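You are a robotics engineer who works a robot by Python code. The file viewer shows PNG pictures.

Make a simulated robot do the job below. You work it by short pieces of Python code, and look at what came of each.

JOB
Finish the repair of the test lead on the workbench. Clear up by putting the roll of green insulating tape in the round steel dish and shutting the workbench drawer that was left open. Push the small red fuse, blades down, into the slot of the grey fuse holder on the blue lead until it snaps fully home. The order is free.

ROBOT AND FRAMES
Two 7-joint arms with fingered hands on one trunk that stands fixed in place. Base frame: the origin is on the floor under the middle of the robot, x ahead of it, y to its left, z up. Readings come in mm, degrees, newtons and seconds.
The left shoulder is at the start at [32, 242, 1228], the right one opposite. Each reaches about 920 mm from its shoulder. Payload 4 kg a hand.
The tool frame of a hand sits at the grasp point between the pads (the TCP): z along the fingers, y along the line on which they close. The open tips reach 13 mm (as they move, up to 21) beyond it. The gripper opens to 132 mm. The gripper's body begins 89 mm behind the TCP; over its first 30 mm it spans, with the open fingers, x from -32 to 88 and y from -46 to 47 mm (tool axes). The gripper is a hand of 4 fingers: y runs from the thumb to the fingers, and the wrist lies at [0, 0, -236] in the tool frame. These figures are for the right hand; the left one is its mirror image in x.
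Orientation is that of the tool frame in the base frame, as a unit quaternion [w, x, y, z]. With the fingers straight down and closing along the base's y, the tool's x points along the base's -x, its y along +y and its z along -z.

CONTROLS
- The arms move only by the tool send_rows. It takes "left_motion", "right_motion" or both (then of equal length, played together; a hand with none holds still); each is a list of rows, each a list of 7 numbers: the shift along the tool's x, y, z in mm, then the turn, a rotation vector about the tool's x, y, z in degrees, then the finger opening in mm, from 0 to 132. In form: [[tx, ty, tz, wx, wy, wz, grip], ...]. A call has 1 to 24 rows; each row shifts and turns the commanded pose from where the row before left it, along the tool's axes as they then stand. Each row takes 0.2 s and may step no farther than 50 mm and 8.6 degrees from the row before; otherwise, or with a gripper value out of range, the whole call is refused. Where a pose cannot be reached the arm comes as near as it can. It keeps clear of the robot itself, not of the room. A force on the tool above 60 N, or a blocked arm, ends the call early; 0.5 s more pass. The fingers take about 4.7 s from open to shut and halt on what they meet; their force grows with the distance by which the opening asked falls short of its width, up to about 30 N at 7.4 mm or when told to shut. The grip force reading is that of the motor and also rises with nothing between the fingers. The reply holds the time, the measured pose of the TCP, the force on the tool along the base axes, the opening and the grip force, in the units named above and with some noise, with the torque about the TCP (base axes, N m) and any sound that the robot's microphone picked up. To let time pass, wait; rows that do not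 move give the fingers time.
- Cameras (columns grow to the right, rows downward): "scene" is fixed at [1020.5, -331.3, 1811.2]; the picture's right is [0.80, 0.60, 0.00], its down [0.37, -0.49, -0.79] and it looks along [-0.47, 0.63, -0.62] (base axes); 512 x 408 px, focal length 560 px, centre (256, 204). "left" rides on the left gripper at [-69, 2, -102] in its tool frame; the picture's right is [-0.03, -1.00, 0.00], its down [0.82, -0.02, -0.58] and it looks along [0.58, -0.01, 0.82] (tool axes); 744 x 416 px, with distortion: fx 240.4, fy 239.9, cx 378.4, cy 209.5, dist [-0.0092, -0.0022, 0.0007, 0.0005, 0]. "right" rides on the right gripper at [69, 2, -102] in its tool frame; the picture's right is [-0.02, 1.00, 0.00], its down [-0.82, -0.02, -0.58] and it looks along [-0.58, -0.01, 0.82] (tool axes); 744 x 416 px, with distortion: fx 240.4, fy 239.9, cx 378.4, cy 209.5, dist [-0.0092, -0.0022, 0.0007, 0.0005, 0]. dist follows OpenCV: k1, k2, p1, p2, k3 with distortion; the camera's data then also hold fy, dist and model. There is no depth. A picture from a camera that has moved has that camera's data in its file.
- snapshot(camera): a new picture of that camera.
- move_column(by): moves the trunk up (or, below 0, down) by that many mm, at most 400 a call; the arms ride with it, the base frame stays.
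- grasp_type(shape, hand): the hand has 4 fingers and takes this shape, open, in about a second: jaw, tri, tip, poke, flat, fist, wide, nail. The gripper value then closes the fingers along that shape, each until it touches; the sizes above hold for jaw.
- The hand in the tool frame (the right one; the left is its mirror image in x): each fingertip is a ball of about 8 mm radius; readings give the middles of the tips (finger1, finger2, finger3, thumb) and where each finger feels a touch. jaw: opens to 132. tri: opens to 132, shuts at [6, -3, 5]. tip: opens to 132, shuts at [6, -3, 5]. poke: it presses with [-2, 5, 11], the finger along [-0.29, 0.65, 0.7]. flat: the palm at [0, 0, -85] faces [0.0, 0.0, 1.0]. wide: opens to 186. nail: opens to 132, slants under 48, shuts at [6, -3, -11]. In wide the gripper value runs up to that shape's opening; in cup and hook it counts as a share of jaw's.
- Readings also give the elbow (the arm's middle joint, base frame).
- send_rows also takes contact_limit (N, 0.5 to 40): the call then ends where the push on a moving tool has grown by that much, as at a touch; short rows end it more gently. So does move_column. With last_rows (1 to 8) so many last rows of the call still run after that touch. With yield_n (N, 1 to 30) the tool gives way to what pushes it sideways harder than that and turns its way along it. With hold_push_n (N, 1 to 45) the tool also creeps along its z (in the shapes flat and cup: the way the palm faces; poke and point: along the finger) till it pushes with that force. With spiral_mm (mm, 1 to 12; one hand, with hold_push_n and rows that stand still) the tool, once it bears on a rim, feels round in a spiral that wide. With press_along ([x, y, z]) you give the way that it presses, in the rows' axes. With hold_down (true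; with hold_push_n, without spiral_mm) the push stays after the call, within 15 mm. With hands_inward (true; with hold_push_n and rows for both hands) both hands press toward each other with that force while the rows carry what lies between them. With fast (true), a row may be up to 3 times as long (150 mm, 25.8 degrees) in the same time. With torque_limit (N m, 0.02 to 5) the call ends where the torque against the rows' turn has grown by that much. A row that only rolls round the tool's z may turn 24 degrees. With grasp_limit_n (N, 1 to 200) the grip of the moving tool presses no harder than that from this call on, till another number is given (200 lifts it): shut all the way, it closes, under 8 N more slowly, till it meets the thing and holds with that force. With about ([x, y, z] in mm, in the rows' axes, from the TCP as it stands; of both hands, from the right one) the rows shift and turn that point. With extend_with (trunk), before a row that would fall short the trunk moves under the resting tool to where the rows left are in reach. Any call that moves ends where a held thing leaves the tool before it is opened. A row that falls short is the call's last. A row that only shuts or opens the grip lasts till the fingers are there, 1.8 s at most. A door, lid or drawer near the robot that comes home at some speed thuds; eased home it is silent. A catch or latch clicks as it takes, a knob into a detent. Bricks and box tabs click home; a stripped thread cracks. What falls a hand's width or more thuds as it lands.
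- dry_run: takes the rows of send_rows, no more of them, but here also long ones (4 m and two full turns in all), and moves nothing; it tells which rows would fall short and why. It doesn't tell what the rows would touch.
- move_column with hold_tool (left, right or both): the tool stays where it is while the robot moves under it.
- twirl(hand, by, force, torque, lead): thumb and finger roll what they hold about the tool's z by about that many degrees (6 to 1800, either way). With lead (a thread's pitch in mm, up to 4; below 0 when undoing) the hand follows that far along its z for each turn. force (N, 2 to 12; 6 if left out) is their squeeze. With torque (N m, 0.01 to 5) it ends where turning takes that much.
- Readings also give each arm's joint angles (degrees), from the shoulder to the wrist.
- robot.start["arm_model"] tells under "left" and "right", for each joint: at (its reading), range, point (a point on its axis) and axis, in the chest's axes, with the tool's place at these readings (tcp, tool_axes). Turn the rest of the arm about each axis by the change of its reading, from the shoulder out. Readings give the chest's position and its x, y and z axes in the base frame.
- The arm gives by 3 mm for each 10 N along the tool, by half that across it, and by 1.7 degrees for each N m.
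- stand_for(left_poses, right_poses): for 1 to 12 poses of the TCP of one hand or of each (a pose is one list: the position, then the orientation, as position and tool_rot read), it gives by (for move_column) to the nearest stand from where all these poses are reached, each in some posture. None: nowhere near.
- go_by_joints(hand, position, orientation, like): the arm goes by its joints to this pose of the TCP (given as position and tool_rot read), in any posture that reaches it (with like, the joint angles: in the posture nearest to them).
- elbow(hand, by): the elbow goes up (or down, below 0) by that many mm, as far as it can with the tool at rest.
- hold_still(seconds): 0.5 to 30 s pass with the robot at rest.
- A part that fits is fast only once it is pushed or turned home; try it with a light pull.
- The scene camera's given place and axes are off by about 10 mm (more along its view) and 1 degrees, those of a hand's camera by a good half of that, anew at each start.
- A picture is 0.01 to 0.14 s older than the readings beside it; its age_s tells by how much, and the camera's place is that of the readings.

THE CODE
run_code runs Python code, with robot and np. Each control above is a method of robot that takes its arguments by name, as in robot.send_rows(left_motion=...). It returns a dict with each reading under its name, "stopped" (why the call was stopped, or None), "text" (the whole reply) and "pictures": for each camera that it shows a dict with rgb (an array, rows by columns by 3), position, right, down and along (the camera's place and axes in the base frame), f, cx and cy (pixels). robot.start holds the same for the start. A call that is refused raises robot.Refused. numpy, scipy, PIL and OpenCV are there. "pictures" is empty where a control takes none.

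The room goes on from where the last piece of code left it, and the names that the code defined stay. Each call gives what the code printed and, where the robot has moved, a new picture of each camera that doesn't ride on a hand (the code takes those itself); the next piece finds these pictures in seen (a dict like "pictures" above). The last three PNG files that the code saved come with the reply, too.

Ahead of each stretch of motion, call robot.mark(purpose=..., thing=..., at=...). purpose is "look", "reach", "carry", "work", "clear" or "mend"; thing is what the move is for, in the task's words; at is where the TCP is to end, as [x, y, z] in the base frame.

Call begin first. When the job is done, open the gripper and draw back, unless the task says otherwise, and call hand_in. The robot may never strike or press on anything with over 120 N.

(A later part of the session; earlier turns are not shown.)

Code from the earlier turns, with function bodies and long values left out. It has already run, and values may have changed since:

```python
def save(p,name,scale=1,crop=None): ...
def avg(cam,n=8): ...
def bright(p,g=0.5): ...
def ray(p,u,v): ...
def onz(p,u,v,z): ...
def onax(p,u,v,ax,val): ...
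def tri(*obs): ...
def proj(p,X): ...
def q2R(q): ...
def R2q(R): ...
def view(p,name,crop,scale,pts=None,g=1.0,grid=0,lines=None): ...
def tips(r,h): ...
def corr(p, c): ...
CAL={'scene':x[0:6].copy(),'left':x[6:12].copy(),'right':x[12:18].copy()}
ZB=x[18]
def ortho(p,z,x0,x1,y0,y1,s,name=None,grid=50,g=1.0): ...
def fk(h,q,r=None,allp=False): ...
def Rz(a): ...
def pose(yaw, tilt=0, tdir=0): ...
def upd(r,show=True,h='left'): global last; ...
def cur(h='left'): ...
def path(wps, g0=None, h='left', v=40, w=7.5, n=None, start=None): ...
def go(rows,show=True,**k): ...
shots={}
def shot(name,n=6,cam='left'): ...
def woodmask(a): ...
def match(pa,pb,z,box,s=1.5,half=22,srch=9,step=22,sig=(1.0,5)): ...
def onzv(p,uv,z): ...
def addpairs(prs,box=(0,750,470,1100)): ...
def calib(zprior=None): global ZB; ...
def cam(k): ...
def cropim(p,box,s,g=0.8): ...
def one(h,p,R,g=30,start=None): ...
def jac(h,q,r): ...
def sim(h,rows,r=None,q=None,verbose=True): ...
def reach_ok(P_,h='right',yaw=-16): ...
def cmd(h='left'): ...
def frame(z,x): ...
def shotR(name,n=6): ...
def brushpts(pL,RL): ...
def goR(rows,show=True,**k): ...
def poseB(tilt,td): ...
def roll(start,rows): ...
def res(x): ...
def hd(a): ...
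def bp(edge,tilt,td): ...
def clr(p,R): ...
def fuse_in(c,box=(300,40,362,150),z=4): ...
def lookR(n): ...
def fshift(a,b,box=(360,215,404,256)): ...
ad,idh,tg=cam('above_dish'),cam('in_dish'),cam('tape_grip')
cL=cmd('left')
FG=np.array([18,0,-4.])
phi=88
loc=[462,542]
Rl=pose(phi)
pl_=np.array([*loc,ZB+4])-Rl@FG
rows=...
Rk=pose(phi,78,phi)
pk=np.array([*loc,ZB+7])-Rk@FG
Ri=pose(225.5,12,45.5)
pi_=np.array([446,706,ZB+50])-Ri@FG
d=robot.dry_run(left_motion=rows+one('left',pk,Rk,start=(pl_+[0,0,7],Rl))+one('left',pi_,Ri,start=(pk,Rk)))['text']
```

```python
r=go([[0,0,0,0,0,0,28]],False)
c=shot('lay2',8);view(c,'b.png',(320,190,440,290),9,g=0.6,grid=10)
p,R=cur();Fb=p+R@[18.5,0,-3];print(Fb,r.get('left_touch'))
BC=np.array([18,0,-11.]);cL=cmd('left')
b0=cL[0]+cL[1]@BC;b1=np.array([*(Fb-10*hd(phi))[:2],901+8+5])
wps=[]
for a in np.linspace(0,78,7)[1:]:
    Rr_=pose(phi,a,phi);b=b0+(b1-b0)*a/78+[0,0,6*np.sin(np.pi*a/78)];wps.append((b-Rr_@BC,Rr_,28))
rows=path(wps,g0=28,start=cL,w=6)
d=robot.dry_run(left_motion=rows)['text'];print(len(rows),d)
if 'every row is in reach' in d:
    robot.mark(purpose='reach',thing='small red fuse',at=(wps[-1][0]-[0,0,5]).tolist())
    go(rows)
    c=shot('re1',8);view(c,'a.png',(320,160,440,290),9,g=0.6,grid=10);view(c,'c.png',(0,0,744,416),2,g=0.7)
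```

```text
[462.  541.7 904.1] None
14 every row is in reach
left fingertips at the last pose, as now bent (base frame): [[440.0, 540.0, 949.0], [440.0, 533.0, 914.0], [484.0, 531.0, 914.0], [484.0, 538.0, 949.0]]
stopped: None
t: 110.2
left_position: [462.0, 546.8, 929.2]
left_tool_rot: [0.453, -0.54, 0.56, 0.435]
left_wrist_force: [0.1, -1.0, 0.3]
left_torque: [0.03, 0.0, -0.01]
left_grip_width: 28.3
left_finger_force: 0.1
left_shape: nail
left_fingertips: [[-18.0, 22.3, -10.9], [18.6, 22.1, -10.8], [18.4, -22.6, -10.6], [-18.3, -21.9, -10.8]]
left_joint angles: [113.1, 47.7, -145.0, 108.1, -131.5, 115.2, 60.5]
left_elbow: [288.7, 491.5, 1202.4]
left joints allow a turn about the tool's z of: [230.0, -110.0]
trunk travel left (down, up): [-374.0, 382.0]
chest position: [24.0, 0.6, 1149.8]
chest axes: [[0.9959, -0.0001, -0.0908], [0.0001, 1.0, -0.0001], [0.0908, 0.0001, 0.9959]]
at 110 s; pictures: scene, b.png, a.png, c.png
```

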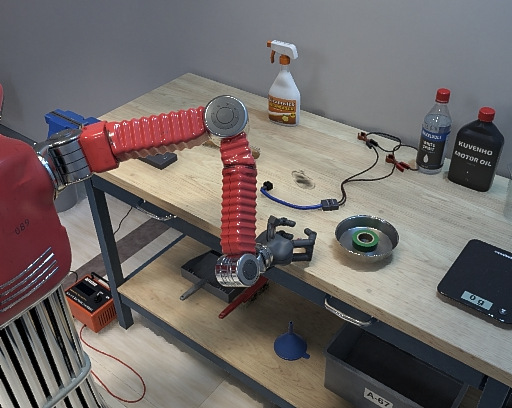

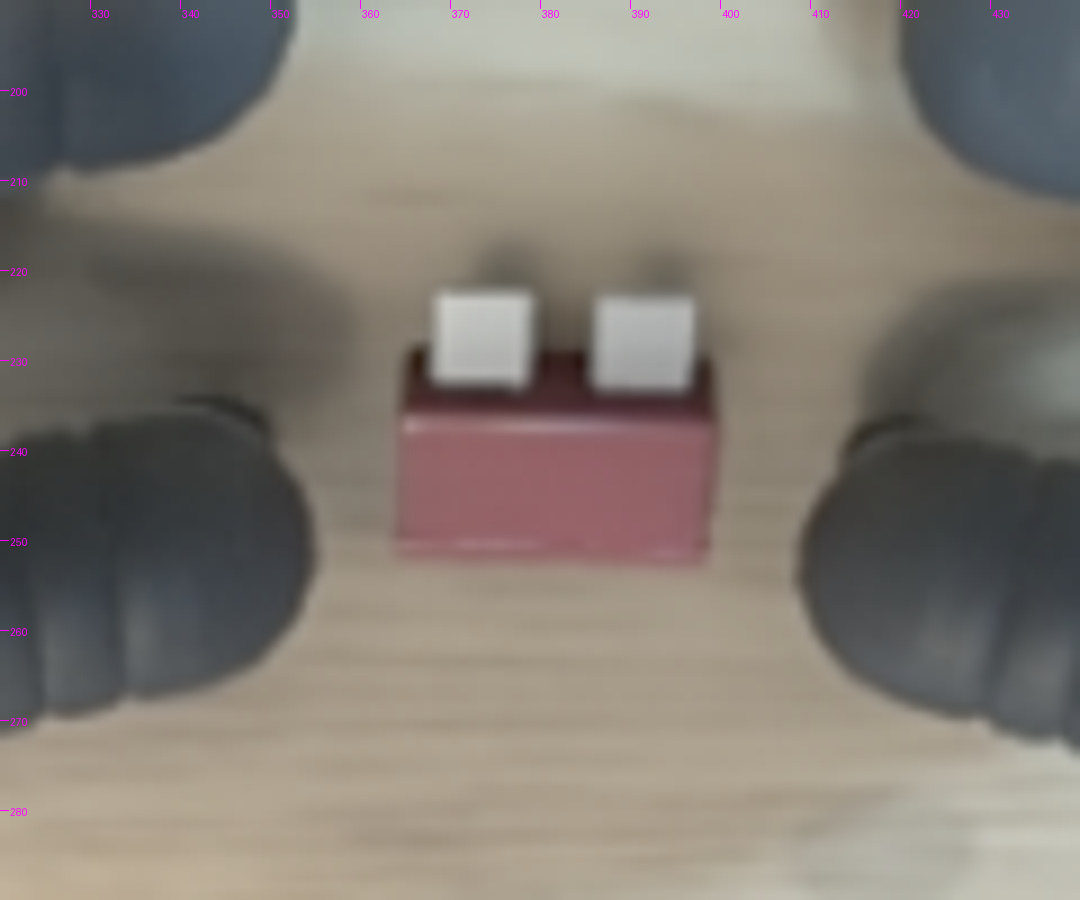

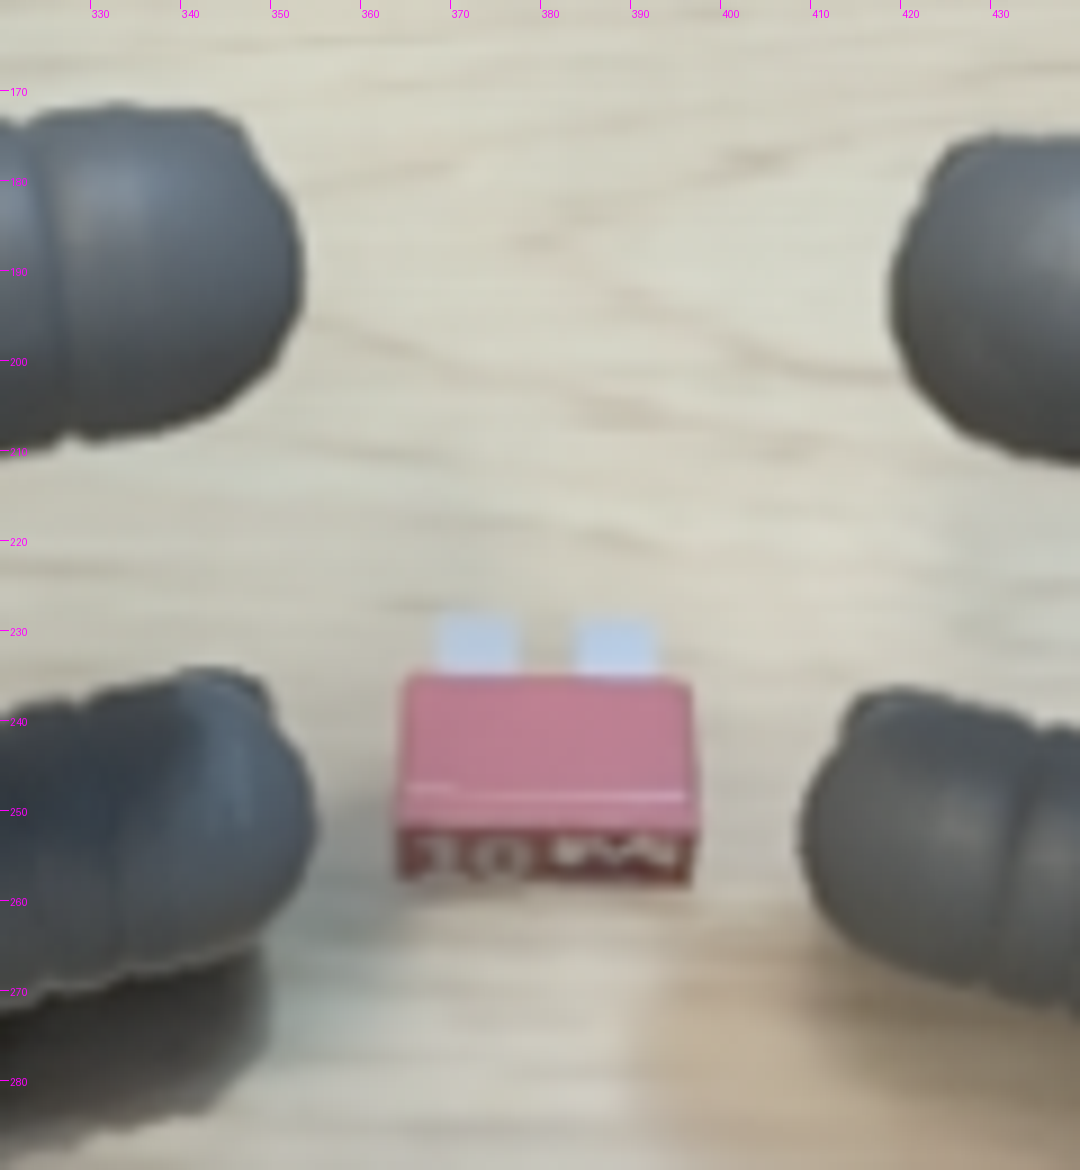

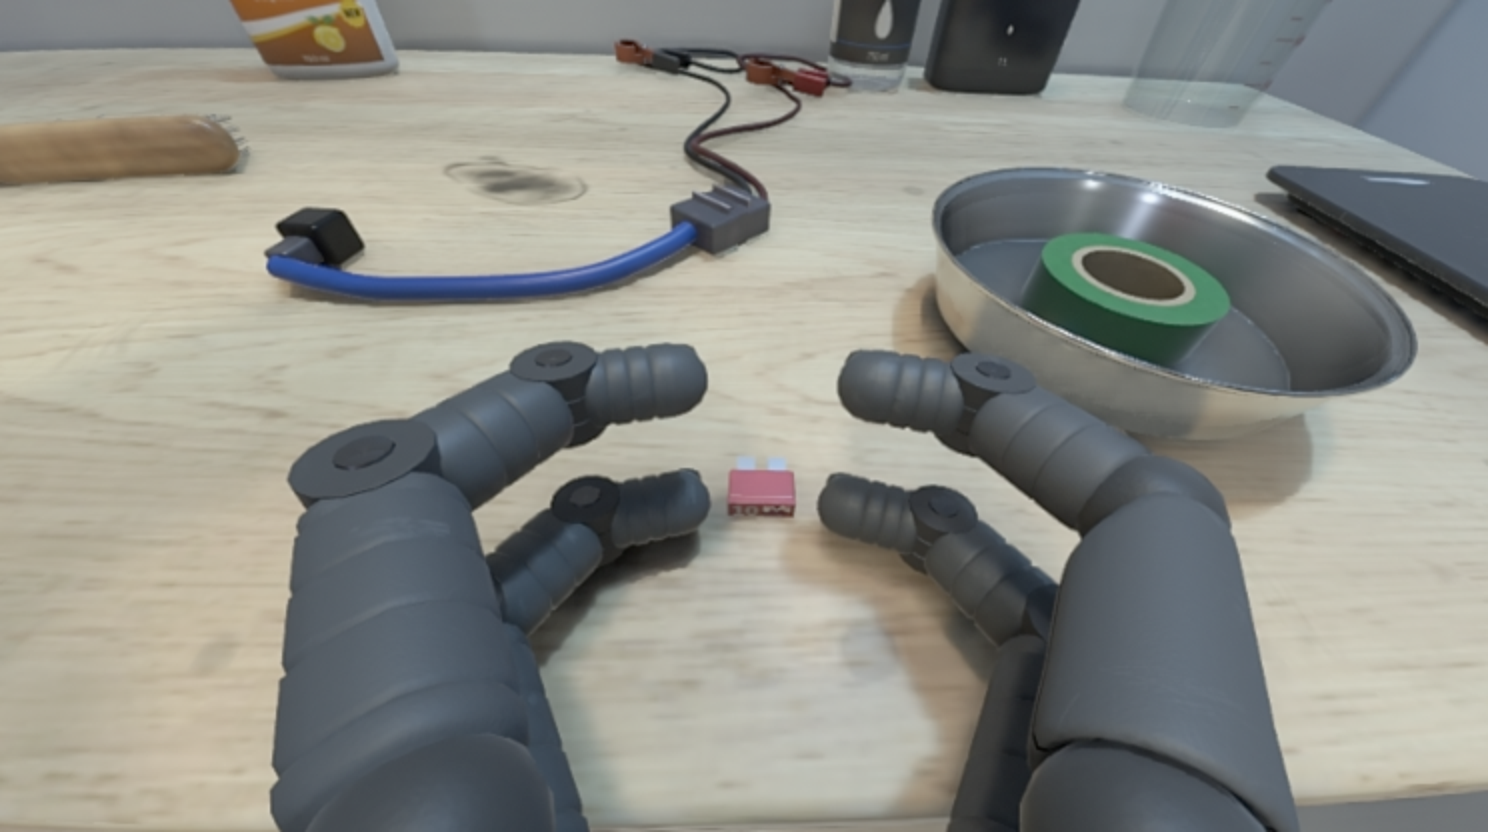

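```python
l2,r1=cam('lay2'),cam('re1');p,R=cur()
Ht,e=tri((l2,381.2,252.4),(r1,380.5,252));print('head top edge',Ht,e,R.T@(Ht-p))
Hb,e=tri((l2,382,236.6),(r1,380.7,235.3));print('body foot edge',Hb,e,R.T@(Hb-p))
Bt,e=tri((l2,382.6,222.5),(r1,380.6,228.2));print('blade tips',Bt,e,R.T@(Bt-p))
print('ball',p+R@BC)
dn=R.T@[0,0,-1.]
r=go([[*dn,0,0,0,28]]*9,contact_limit=2)
c=shot('re2',8);view(c,'a.png',(320,200,440,290),11,g=0.6,grid=10)
p,R=cur();print('ball',p+R@BC,R.T@(Ht-p))
```

```text
head top edge [461.7 535.4 905.3] [0.1, 0.1] [25.7 -0.1 -6.1]
body foot edge [462.1 546.9 905.1] [0.2, 0.2] [23.5 -0.   5.2]
blade tips [462.3 554.3 902.4] [0.3, 0.3] [24.6 -0.  13. ]
ball [461.5 532.3 913.9]
stopped: stopped in row 9 (left hand): the force on the tool changed by as much as was asked; the commanded pose now lies on the row's line, as far along as the tool got
t: 112.5
left_position: [460.7, 544.6, 923.7]
left_tool_rot: [0.453, -0.54, 0.56, 0.435]
left_wrist_force: [-0.6, -0.6, 2.4]
left_torque: [-0.03, -0.01, 0.02]
left_grip_width: 27.8
left_finger_force: 0.0
left_shape: nail
left_fingertips: [[-18.0, 22.3, -10.9], [17.6, 20.7, -11.2], [17.5, -22.0, -9.6], [-18.3, -21.9, -10.8]]
left_touch: [-, [24.3, 21.2, -9.1], [25.4, -21.5, -8.7], -]
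left_joint angles: [112.2, 47.5, -144.8, 107.8, -131.7, 115.0, 61.1]
left_elbow: [289.9, 492.4, 1199.0]
left joints allow a turn about the tool's z of: [230.0, -110.0]
trunk travel left (down, up): [-376.0, 379.0]
chest position: [24.2, 0.3, 1149.6]
chest axes: [[0.9959, 0.0, -0.091], [0.0001, 1.0, 0.0002], [0.091, -0.0002, 0.9959]]
stopped in row 9 (left hand): the force on the tool changed by as much as was asked; the commanded pose now lies on the row's line, as far along as the tool got
ball [460.2 530.1 908.4] [19.9 -1.3 -5. ]
at 112 s; pictures: scene, a.png
```

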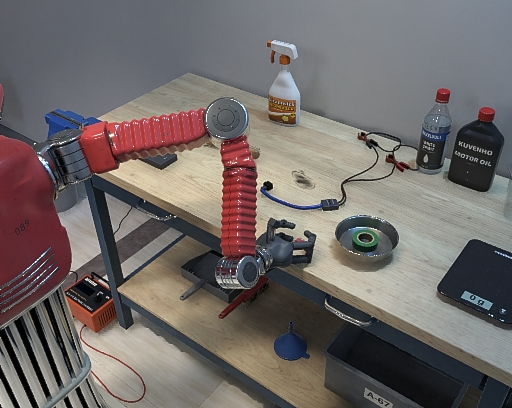

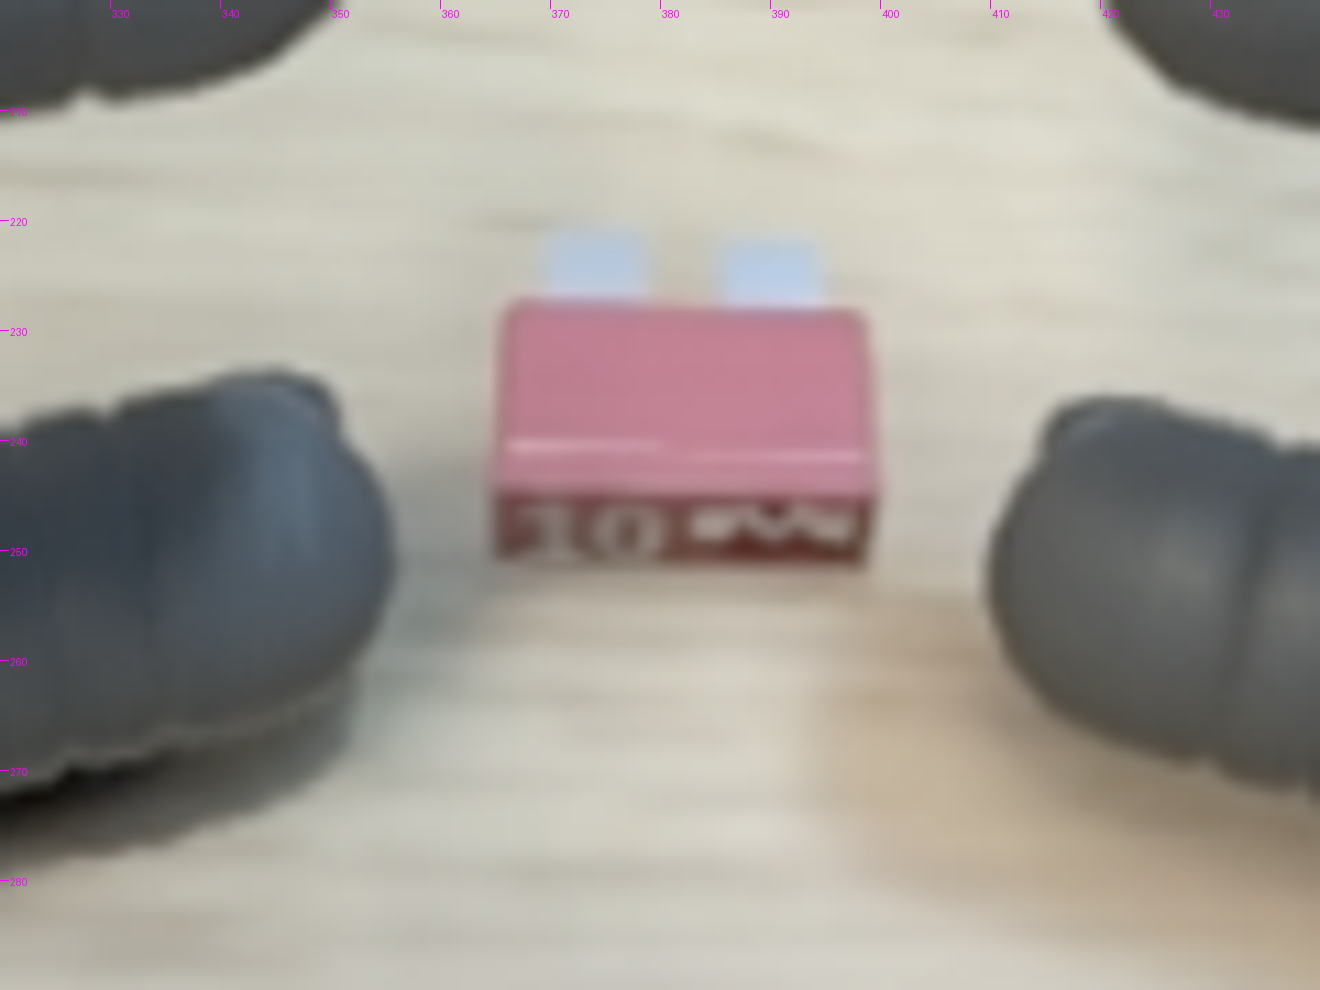

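```python
fw=R.T@(2.5*hd(phi))
r=go([[*fw,0,0,0,28],[0,0,0,0,0,0,28]],False)
r=go([[0,0,0,0,0,0,0]]*2,grasp_limit_n=5)
c=shot('re3',8);view(c,'a.png',(320,200,440,290),11,g=0.6,grid=10)
```

```text
stopped: None
t: 118.7
left_position: [461.4, 549.9, 924.6]
left_tool_rot: [0.453, -0.539, 0.561, 0.435]
left_wrist_force: [0.1, 0.2, 0.6]
left_mean force: [-0.16, -0.08, 0.37]
left_torque: [-0.02, 0.02, 0.01]
left_grip_width: 5.5
left_finger_force: 3.1
left_shape: nail
left_fingertips: [[-17.7, 4.8, -11.2], [17.8, 16.0, -11.5], [17.3, -14.8, -11.2], [-18.0, -9.1, -10.1]]
left_touch: [-, [18.9, 10.3, -9.5], [19.5, -9.0, -8.4], -]
left_joint angles: [112.5, 47.9, -145.1, 107.7, -132.0, 114.8, 60.8]
left_elbow: [288.6, 494.2, 1198.0]
left joints allow a turn about the tool's z of: [230.0, -110.0]
trunk travel left (down, up): [-376.0, 379.0]
chest position: [24.3, 0.4, 1149.6]
chest axes: [[0.9958, 0.0, -0.0911], [0.0, 1.0, 0.0001], [0.0911, -0.0001, 0.9958]]
at 119 s; pictures: scene, a.png
```

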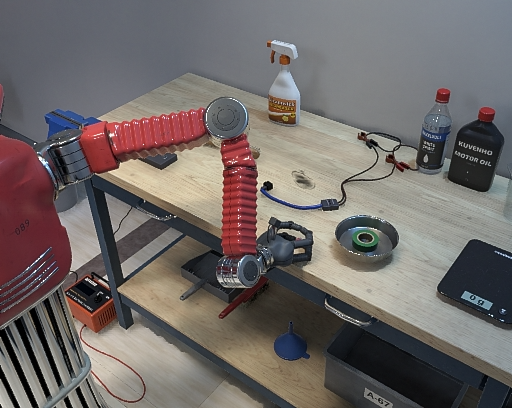

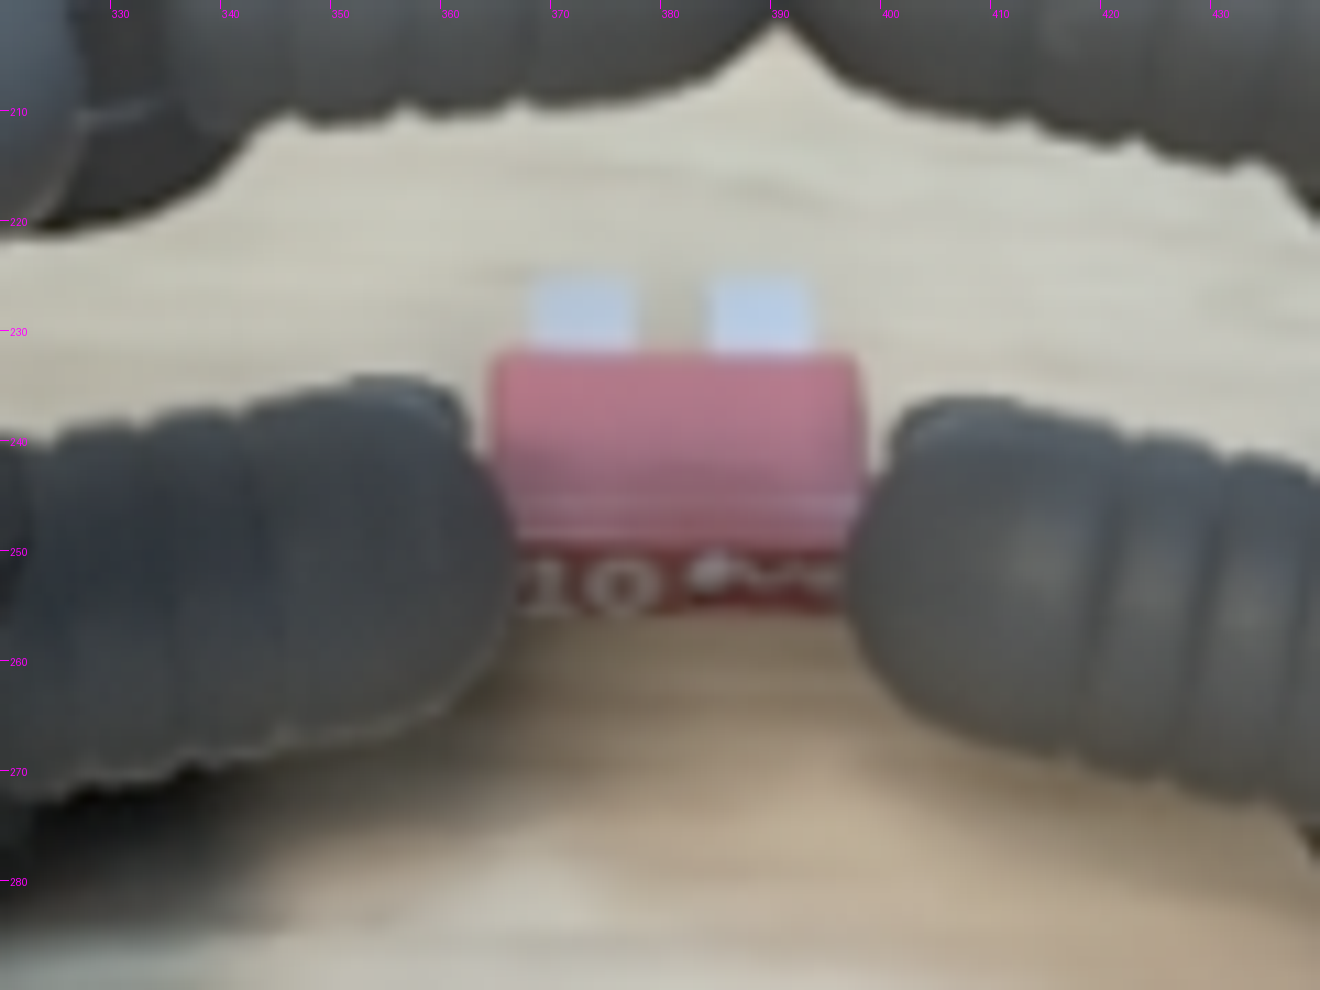

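```python
p,R=cur();upv=R.T@[0,0,1.]
robot.mark(purpose='carry',thing='small red fuse',at=[434,694,925])
r=go([[*(upv*k),0,0,0,0] for k in (2,3,4,4,3)],grasp_limit_n=7)
c=shot('re4',8);view(c,'a.png',(320,200,440,290),11,g=0.6,grid=10)
```

```text
stopped: None
t: 120.0
left_position: [462.7, 548.5, 938.6]
left_tool_rot: [0.453, -0.54, 0.561, 0.435]
left_wrist_force: [-0.8, 0.1, -0.8]
left_torque: [0.01, 0.0, -0.01]
left_grip_width: 5.4
left_finger_force: 3.2
left_shape: nail
left_fingertips: [[-17.7, 4.8, -11.2], [17.8, 16.0, -11.5], [17.3, -14.8, -11.2], [-17.5, -8.4, -10.5]]
left_touch: [-, [18.6, 10.3, -8.4], [18.4, -9.3, -7.3], -]
left_joint angles: [114.6, 48.5, -145.0, 108.7, -131.9, 115.5, 59.2]
left_elbow: [285.4, 498.2, 1206.0]
left joints allow a turn about the tool's z of: [230.0, -110.0]
trunk travel left (down, up): [-376.0, 379.0]
chest position: [24.2, 0.5, 1149.6]
chest axes: [[0.9958, 0.0, -0.091], [0.0, 1.0, 0.0], [0.091, 0.0, 0.9958]]
at 120 s; pictures: scene, a.png
```

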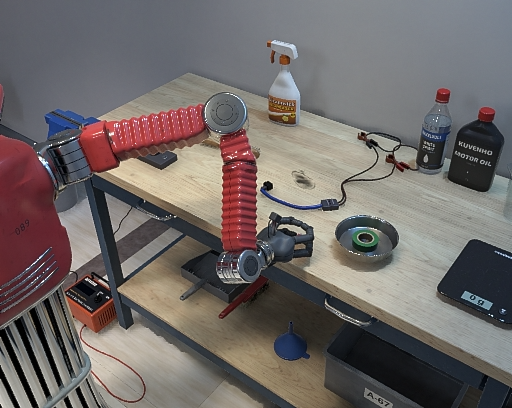

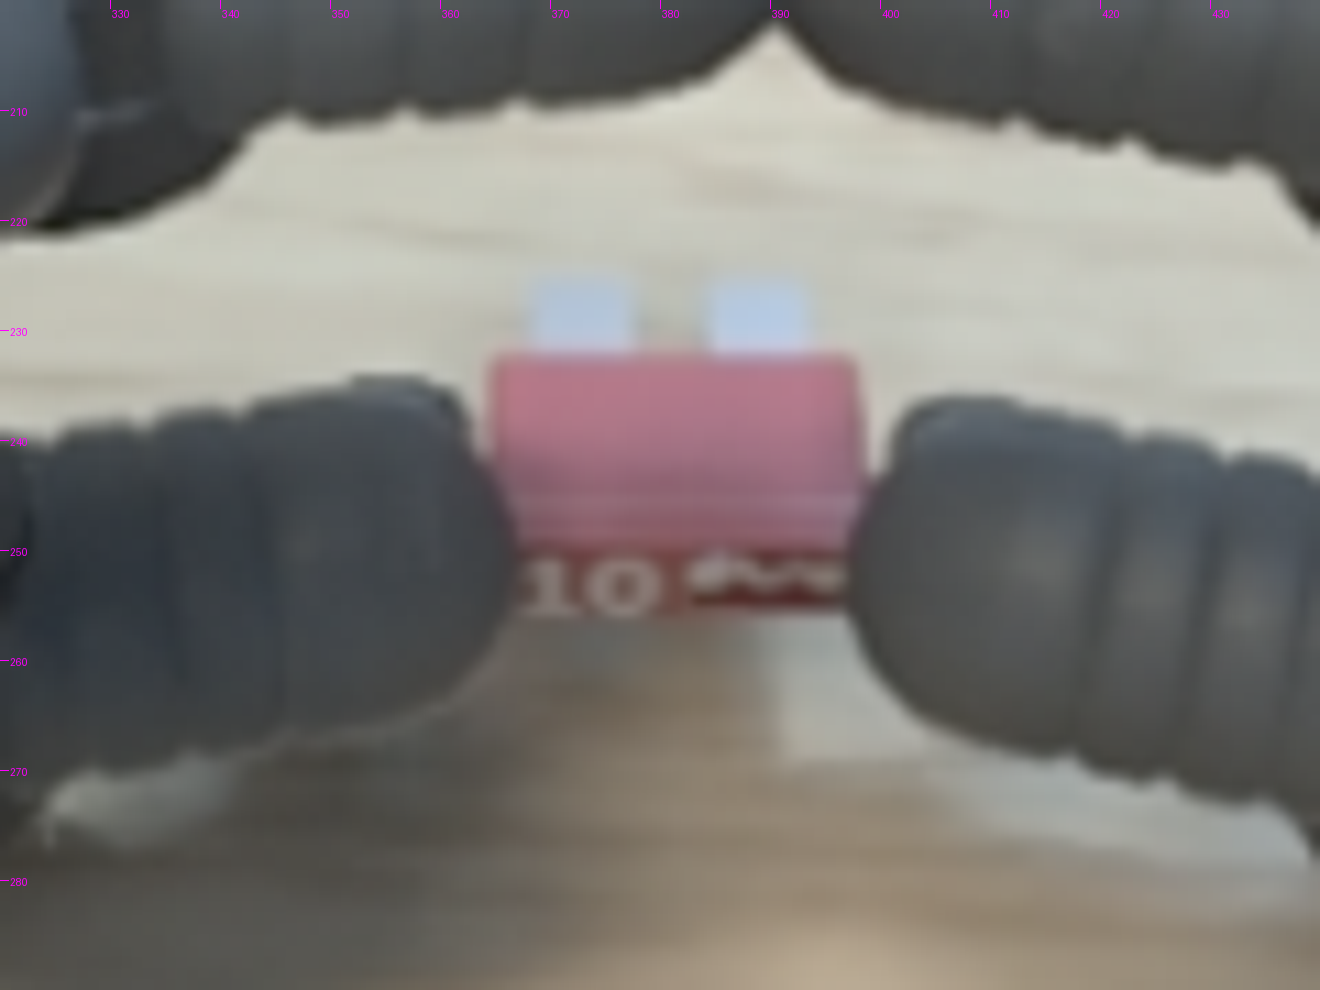

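```python
r3=cam('re3');p3,R3=shots['re3']['tcp']
tH=R3.T@(onz(r3,381.3,249.4,Ht[2])-p3);tB=R3.T@(onz(r3,381.2,232.1,Ht[2])-p3);tT=R3.T@(onz(r3,380.9,224.8,Ht[2]-2.7)-p3)
wv=R3.T@(onz(r3,398,232.3,Ht[2])-onz(r3,364.5,231.9,Ht[2]));print(tH,tB,tT,wv)
dirb=R3.T@hd(phi);tT=tT+0.3*(R3.T@[0,0,-1.])
SL=np.array([446,706.5,915.])
def ins(h,yaw=225.5,g=12,S=None):
    R=pose(yaw,g,yaw-180);return ((SL if S is None else S)+[0,0,h]-R@tT,R,0)
cL=cmd('left')
rows=path([(cL[0]+[0,12,28],pose(phi+6,58,phi),0),([445,640,990],pose(160,22,70),0),ins(52)],g0=0,start=cL,w=7.3)
o=sim('left',rows,verbose=False);print(o[-1],[round((p+R@tT)[2]) for p,R in roll(cL,rows)])
d=robot.dry_run(left_motion=rows[:24])['text'];print(len(rows),d)
if 'every row is in reach' in d and len(rows)<=24:
    robot.mark(purpose='carry',thing='small red fuse',at=ins(-6)[0].tolist())
    go(rows)
    c=shot('in1',10);view(c,'a.png',(0,0,744,416),2,g=0.7);view(c,'b.png',(320,110,440,270),7,g=0.6,grid=10)
```

```text
[21.3 -0.1 -7.5] [18.9  0.1  3.8] [20.   0.2 11.7] [ -0.1 -19.    0.5]
(array([ 136.4,   89.2, -122.3,   84. ,  -98. ,   89.6,  129.5]), array([  77.6,  596. , 1157.5]), np.float64(1.6273841004068145e-09)) [920, 929, 939, 945, 949, 954, 958, 962, 966, 970, 973, 976, 978, 979, 980, 980, 979, 978, 976, 974, 971, 968, 967]
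23 every row is in reach
left fingertips at the last pose, as now bent (base frame): [[419.0, 674.0, 981.0], [453.0, 690.0, 989.0], [430.0, 712.0, 989.0], [411.0, 682.0, 981.0]]
stopped: None
t: 125.0
left_position: [430.1, 691.0, 973.6]
left_tool_rot: [-0.039, 0.917, 0.385, 0.095]
left_wrist_force: [0.0, -0.2, 0.1]
left_torque: [-0.03, 0.0, 0.0]
left_grip_width: 5.5
left_finger_force: 3.1
left_shape: nail
left_fingertips: [[-17.7, 4.8, -11.2], [17.8, 16.0, -11.5], [17.3, -14.8, -11.2], [-17.4, -8.2, -10.4]]
left_touch: [-, [18.6, 10.1, -9.6], [18.9, -9.0, -8.1], -]
left_joint angles: [125.4, 89.2, -111.3, 83.9, -98.1, 89.9, 129.5]
left_elbow: [78.0, 595.1, 1155.0]
left joints allow a turn about the tool's z of: [300.0, -40.0]
trunk travel left (down, up): [-376.0, 379.0]
chest position: [24.1, 0.6, 1149.6]
chest axes: [[0.9959, 0.0, -0.0909], [0.0, 1.0, -0.0001], [0.0909, 0.0001, 0.9959]]
at 125 s; pictures: scene, a.png, b.png
```

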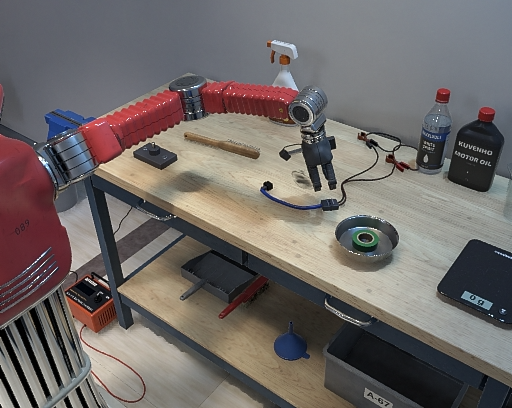

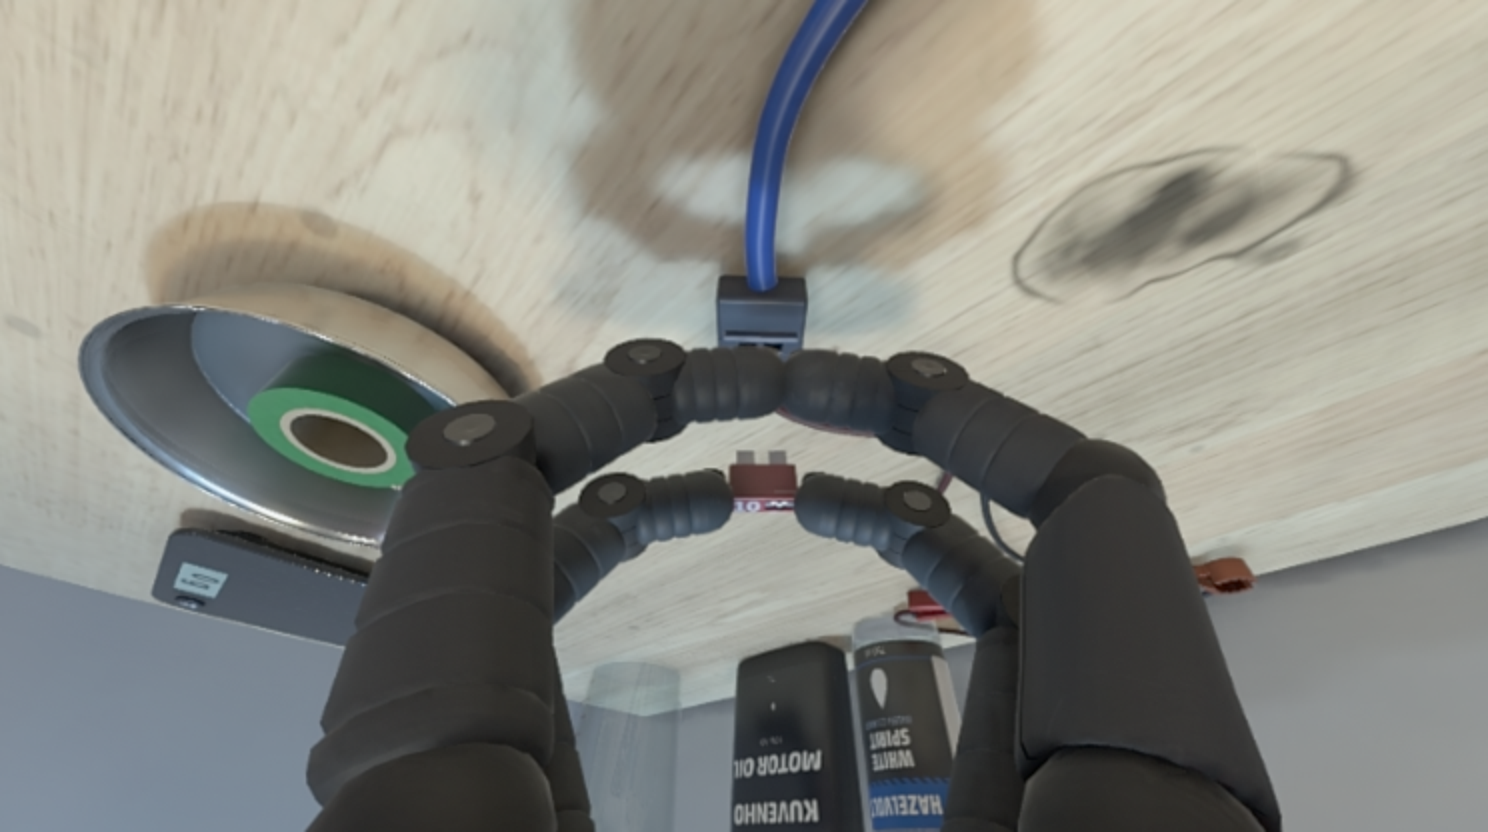

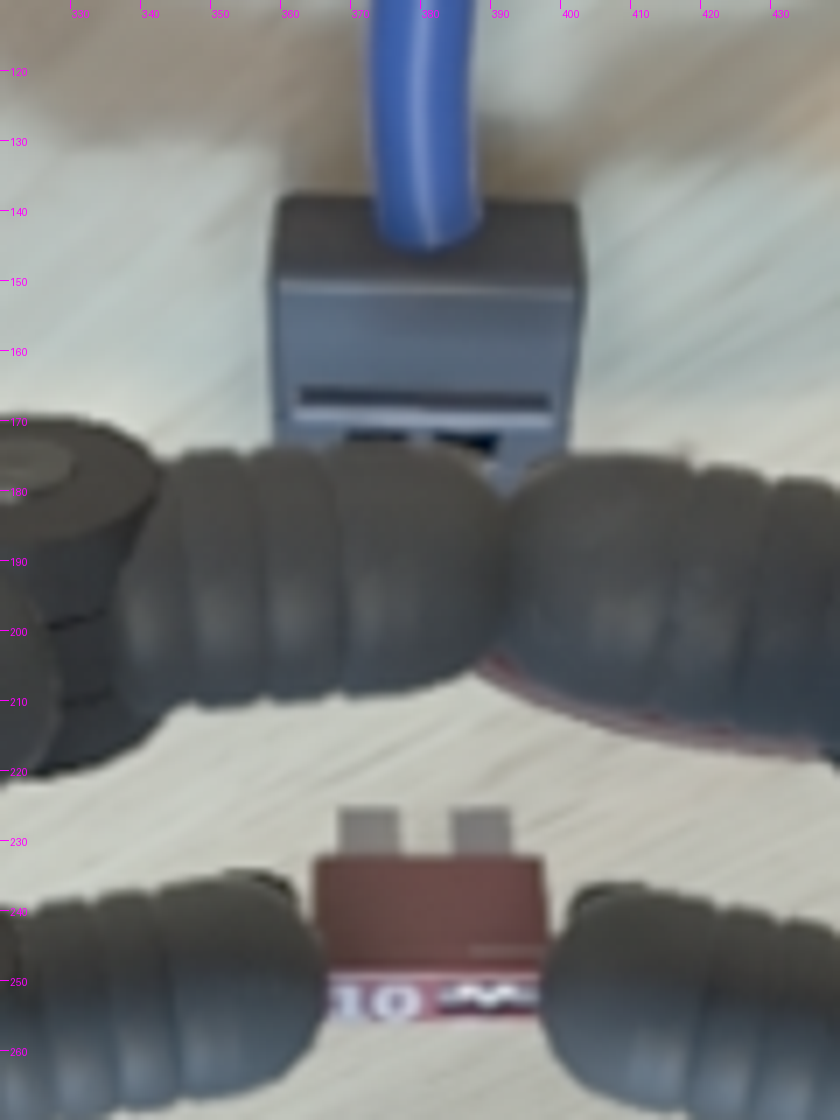

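```python
i1=cam('in1')
A,e=tri((ad,1014/6,30+612/6),(idh,606/9,50+873/9),(i1,361.8,168.8));print('rib2 SE',A,e)
B,e=tri((ad,798/6,30+517/6),(idh,123/9,50+668/9),(i1,398.7,169.8));print('rib2 NW',B,e)
zr=(A[2]+B[2])/2
for nm,c,pts_ in (('ad',ad,[(808/6,30+404/6),(1028/6,30+503/6),(798/6,30+517/6),(1014/6,30+612/6)]),('id',idh,[(112/9,50+420/9),(610/9,50+641/9),(123/9,50+668/9),(606/9,50+873/9)])):
    Q=np.array([onz(c,*a,zr) for a in pts_]);d_=Q[0]+Q[2]-Q[1]-Q[3];print(nm,Q.mean(0),np.degrees(np.arctan2(d_[1],d_[0])),np.linalg.norm(d_)/2,np.linalg.norm(Q[0]+Q[1]-Q[2]-Q[3])/2)
for dz in (3,3.5,4,4.5): print(dz,(onz(idh,354/9,50+601/9,zr-dz)+onz(idh,527/9,50+682/9,zr-dz))/2)
a,b=onz(i1,361.8,168.8,zr),onz(i1,398.7,169.8,zr);print((a+b)/2,np.degrees(np.arctan2((b-a)[1],(b-a)[0])),np.linalg.norm(a-b))
p,R=cur();print('tips',p+R@tT)
ortho(idh,zr-4,415,475,675,735,16,'a.png',5,0.6);
```

```text
rib2 SE [452.4 692.1 920.5] [0.2, 0.4, 0.3]
rib2 NW [433.7 709.9 920.4] [0.3, 0.4, 0.6]
ad [447.9 705.9 920.5] 136.51238969511627 25.308210589075813 14.069291779334346
id [448.7 705.6 920.5] 135.87628711615707 25.593562252917565 14.384850238998528
3 [449.7 705.6 917.5]
3.5 [449.1 705.8 917. ]
4 [448.4 706.  916.5]
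4.5 [447.8 706.1 916. ]
[443.1 701.5 920.5] 136.031990393472 26.109367107276572
tips [445.8 706.7 966.2]
at 125 s; pictures: a.png
```

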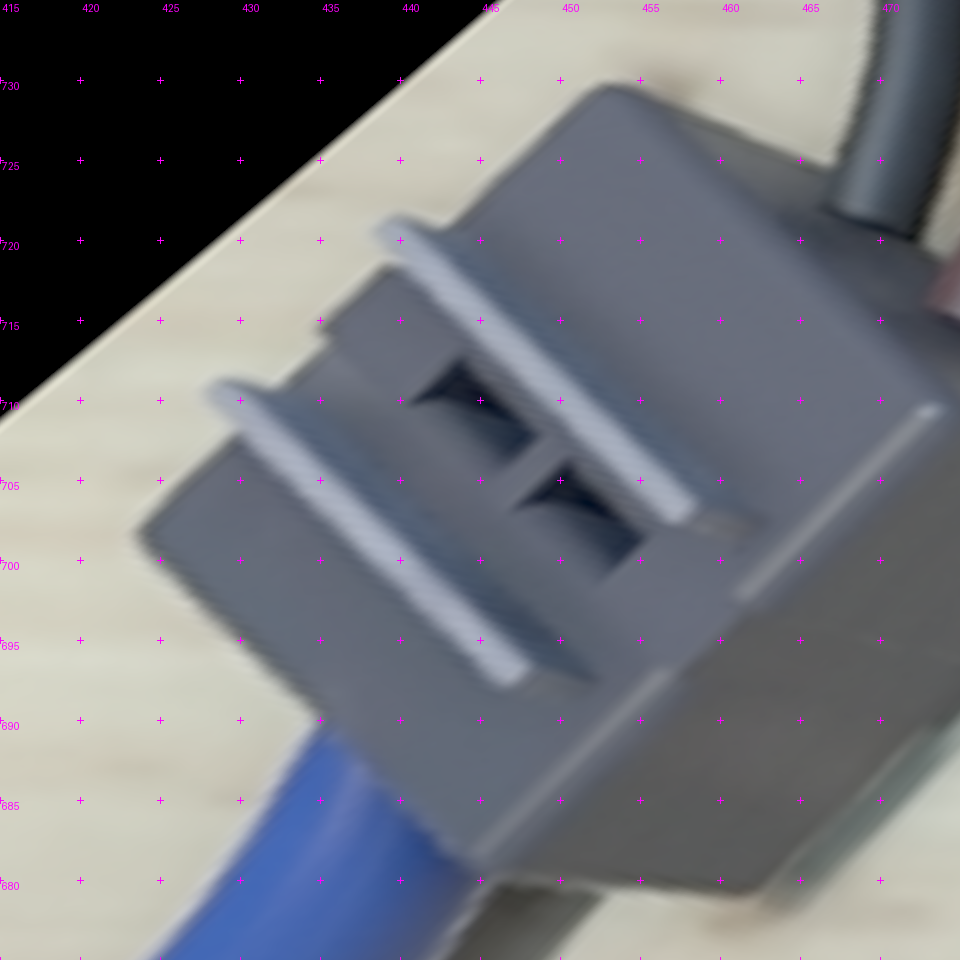

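```python
c0=ins(52)[:2]
SL=np.array([448.0,706.6,916.4]);w=[ins(6,226)]
go(path([ins(22,226),w[0]],g0=0,start=c0,v=12))
def rep(n):
    c=shot(n,10);p,R=cur();view(c,'a.png',(345,195,420,262),16,g=0.55,grid=5);print('tips',p+R@tT);return c
c=rep('in2')
sc=corr(avg('scene',10),CAL['scene']);view(sc,'b.png',(305,180,355,220),20,g=0.7)
```

```text
stopped: None
t: 126.5
left_position: [430.3, 690.4, 930.4]
left_tool_rot: [-0.043, 0.916, 0.389, 0.092]
left_wrist_force: [-0.4, -0.3, -0.3]
left_torque: [-0.01, 0.0, 0.0]
left_grip_width: 5.8
left_finger_force: 3.3
left_shape: nail
left_fingertips: [[-17.7, 4.8, -11.2], [17.8, 16.0, -11.5], [17.3, -14.8, -11.2], [-17.4, -8.2, -10.4]]
left_touch: [-, [19.5, 10.3, -9.4], [19.0, -10.0, -7.9], -]
left_joint angles: [120.8, 89.8, -113.3, 84.8, -97.9, 83.5, 131.3]
left_elbow: [74.7, 595.8, 1149.8]
left joints allow a turn about the tool's z of: [300.0, -40.0]
trunk travel left (down, up): [-376.0, 379.0]
chest position: [24.3, 0.5, 1149.6]
chest axes: [[0.9958, 0.0, -0.0911], [0.0, 1.0, 0.0], [0.0911, 0.0, 0.9958]]
tips [445.8 706.3 923. ]
at 128 s; pictures: scene, a.png, b.png
```

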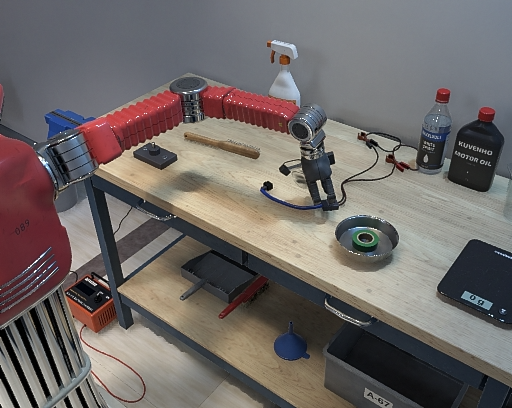

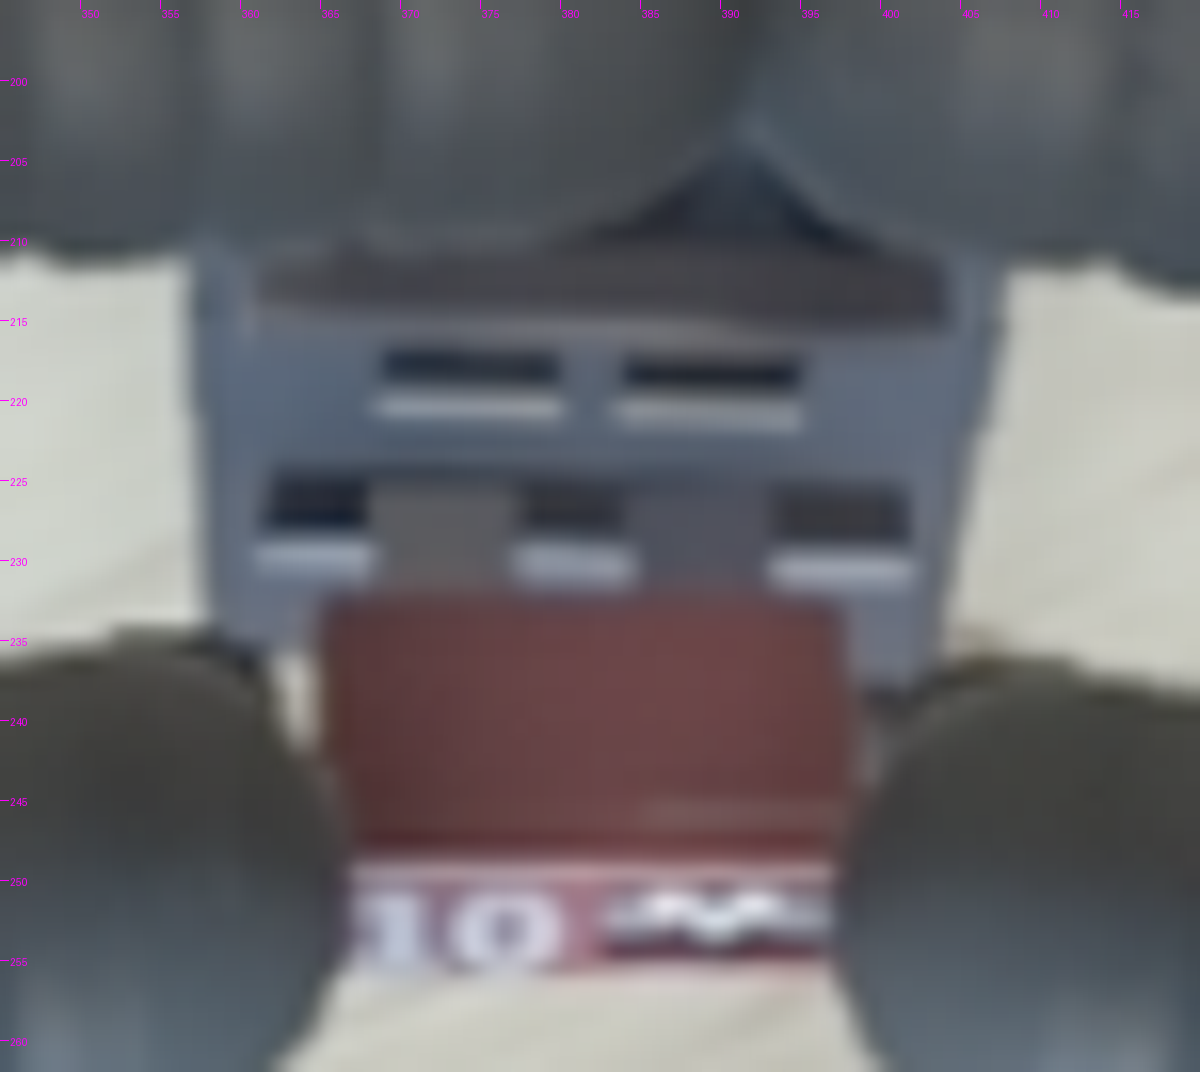

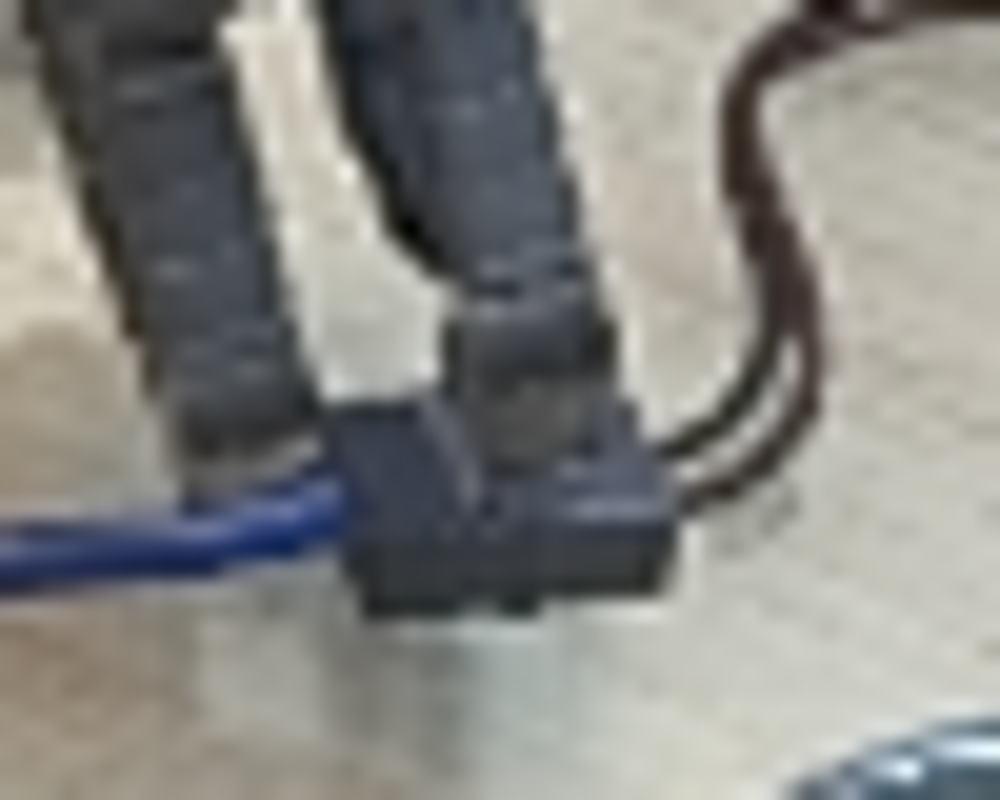

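```python
p,R=cur();S2=onz(c,381.9,219.2,916.4);print(S2,'far rib',onz(c,381.4,230.1,920.5),'near rib',onz(c,382.5,215.7,920.5))
print(tri((i1,380.25,169.3),(c,382.5,215.7)))
o_,d_=ray(c,380.7,225.2);T=p+R@tT;T2=o_+d_*((T-o_)@d_);print(T,T2);tT2=R.T@(T2-p)
e=S2+[0,0,1.5]-T2;print(e,R.T@e);pc,Rc=cmd('left');print(pc-p)
```

```text
[449.9 706.3 916.4] far rib [453.9 710.4 920.5] near rib [444.3 700.6 920.5]
(array([443.7, 701. , 920.6]), [0.7, 0.7])
[445.8 706.3 923. ] [448.7 704.  923.3]
[ 1.1  2.4 -5.4] [ 1.4 -0.8  5.8]
[ 1.9  0.9 -0.7]
at 128 s; pictures: scene
```

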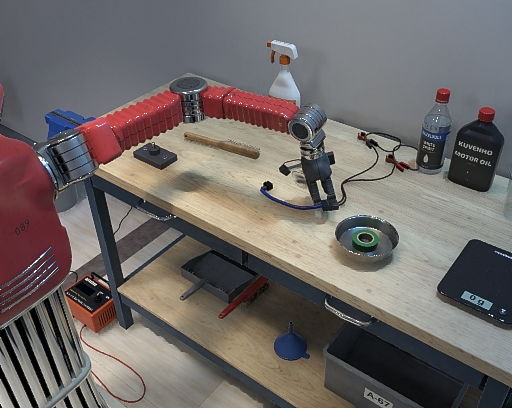

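```python
for i in range(5):
    s=robot.snapshot(camera='left');q=corr(s['pictures']['left'],CAL['left']);o_,d_=ray(q,380.7,225.2);print(s['text'][:40].replace('\n',' '),o_+d_*143,onz(q,381.9,219.2,916.4))
c=rep('in2b')
```

```text
taken [448.4 703.6 923.7] [449.9 706.3 916.4]
taken [448.4 703.6 923.7] [449.9 706.3 916.4]
taken [448.4 703.6 923.7] [449.9 706.3 916.4]
taken [448.4 703.6 923.7] [449.9 706.3 916.4]
taken [448.4 703.6 923.7] [449.9 706.3 916.4]
tips [445.8 706.3 923. ]
at 128 s; pictures: a.png
```

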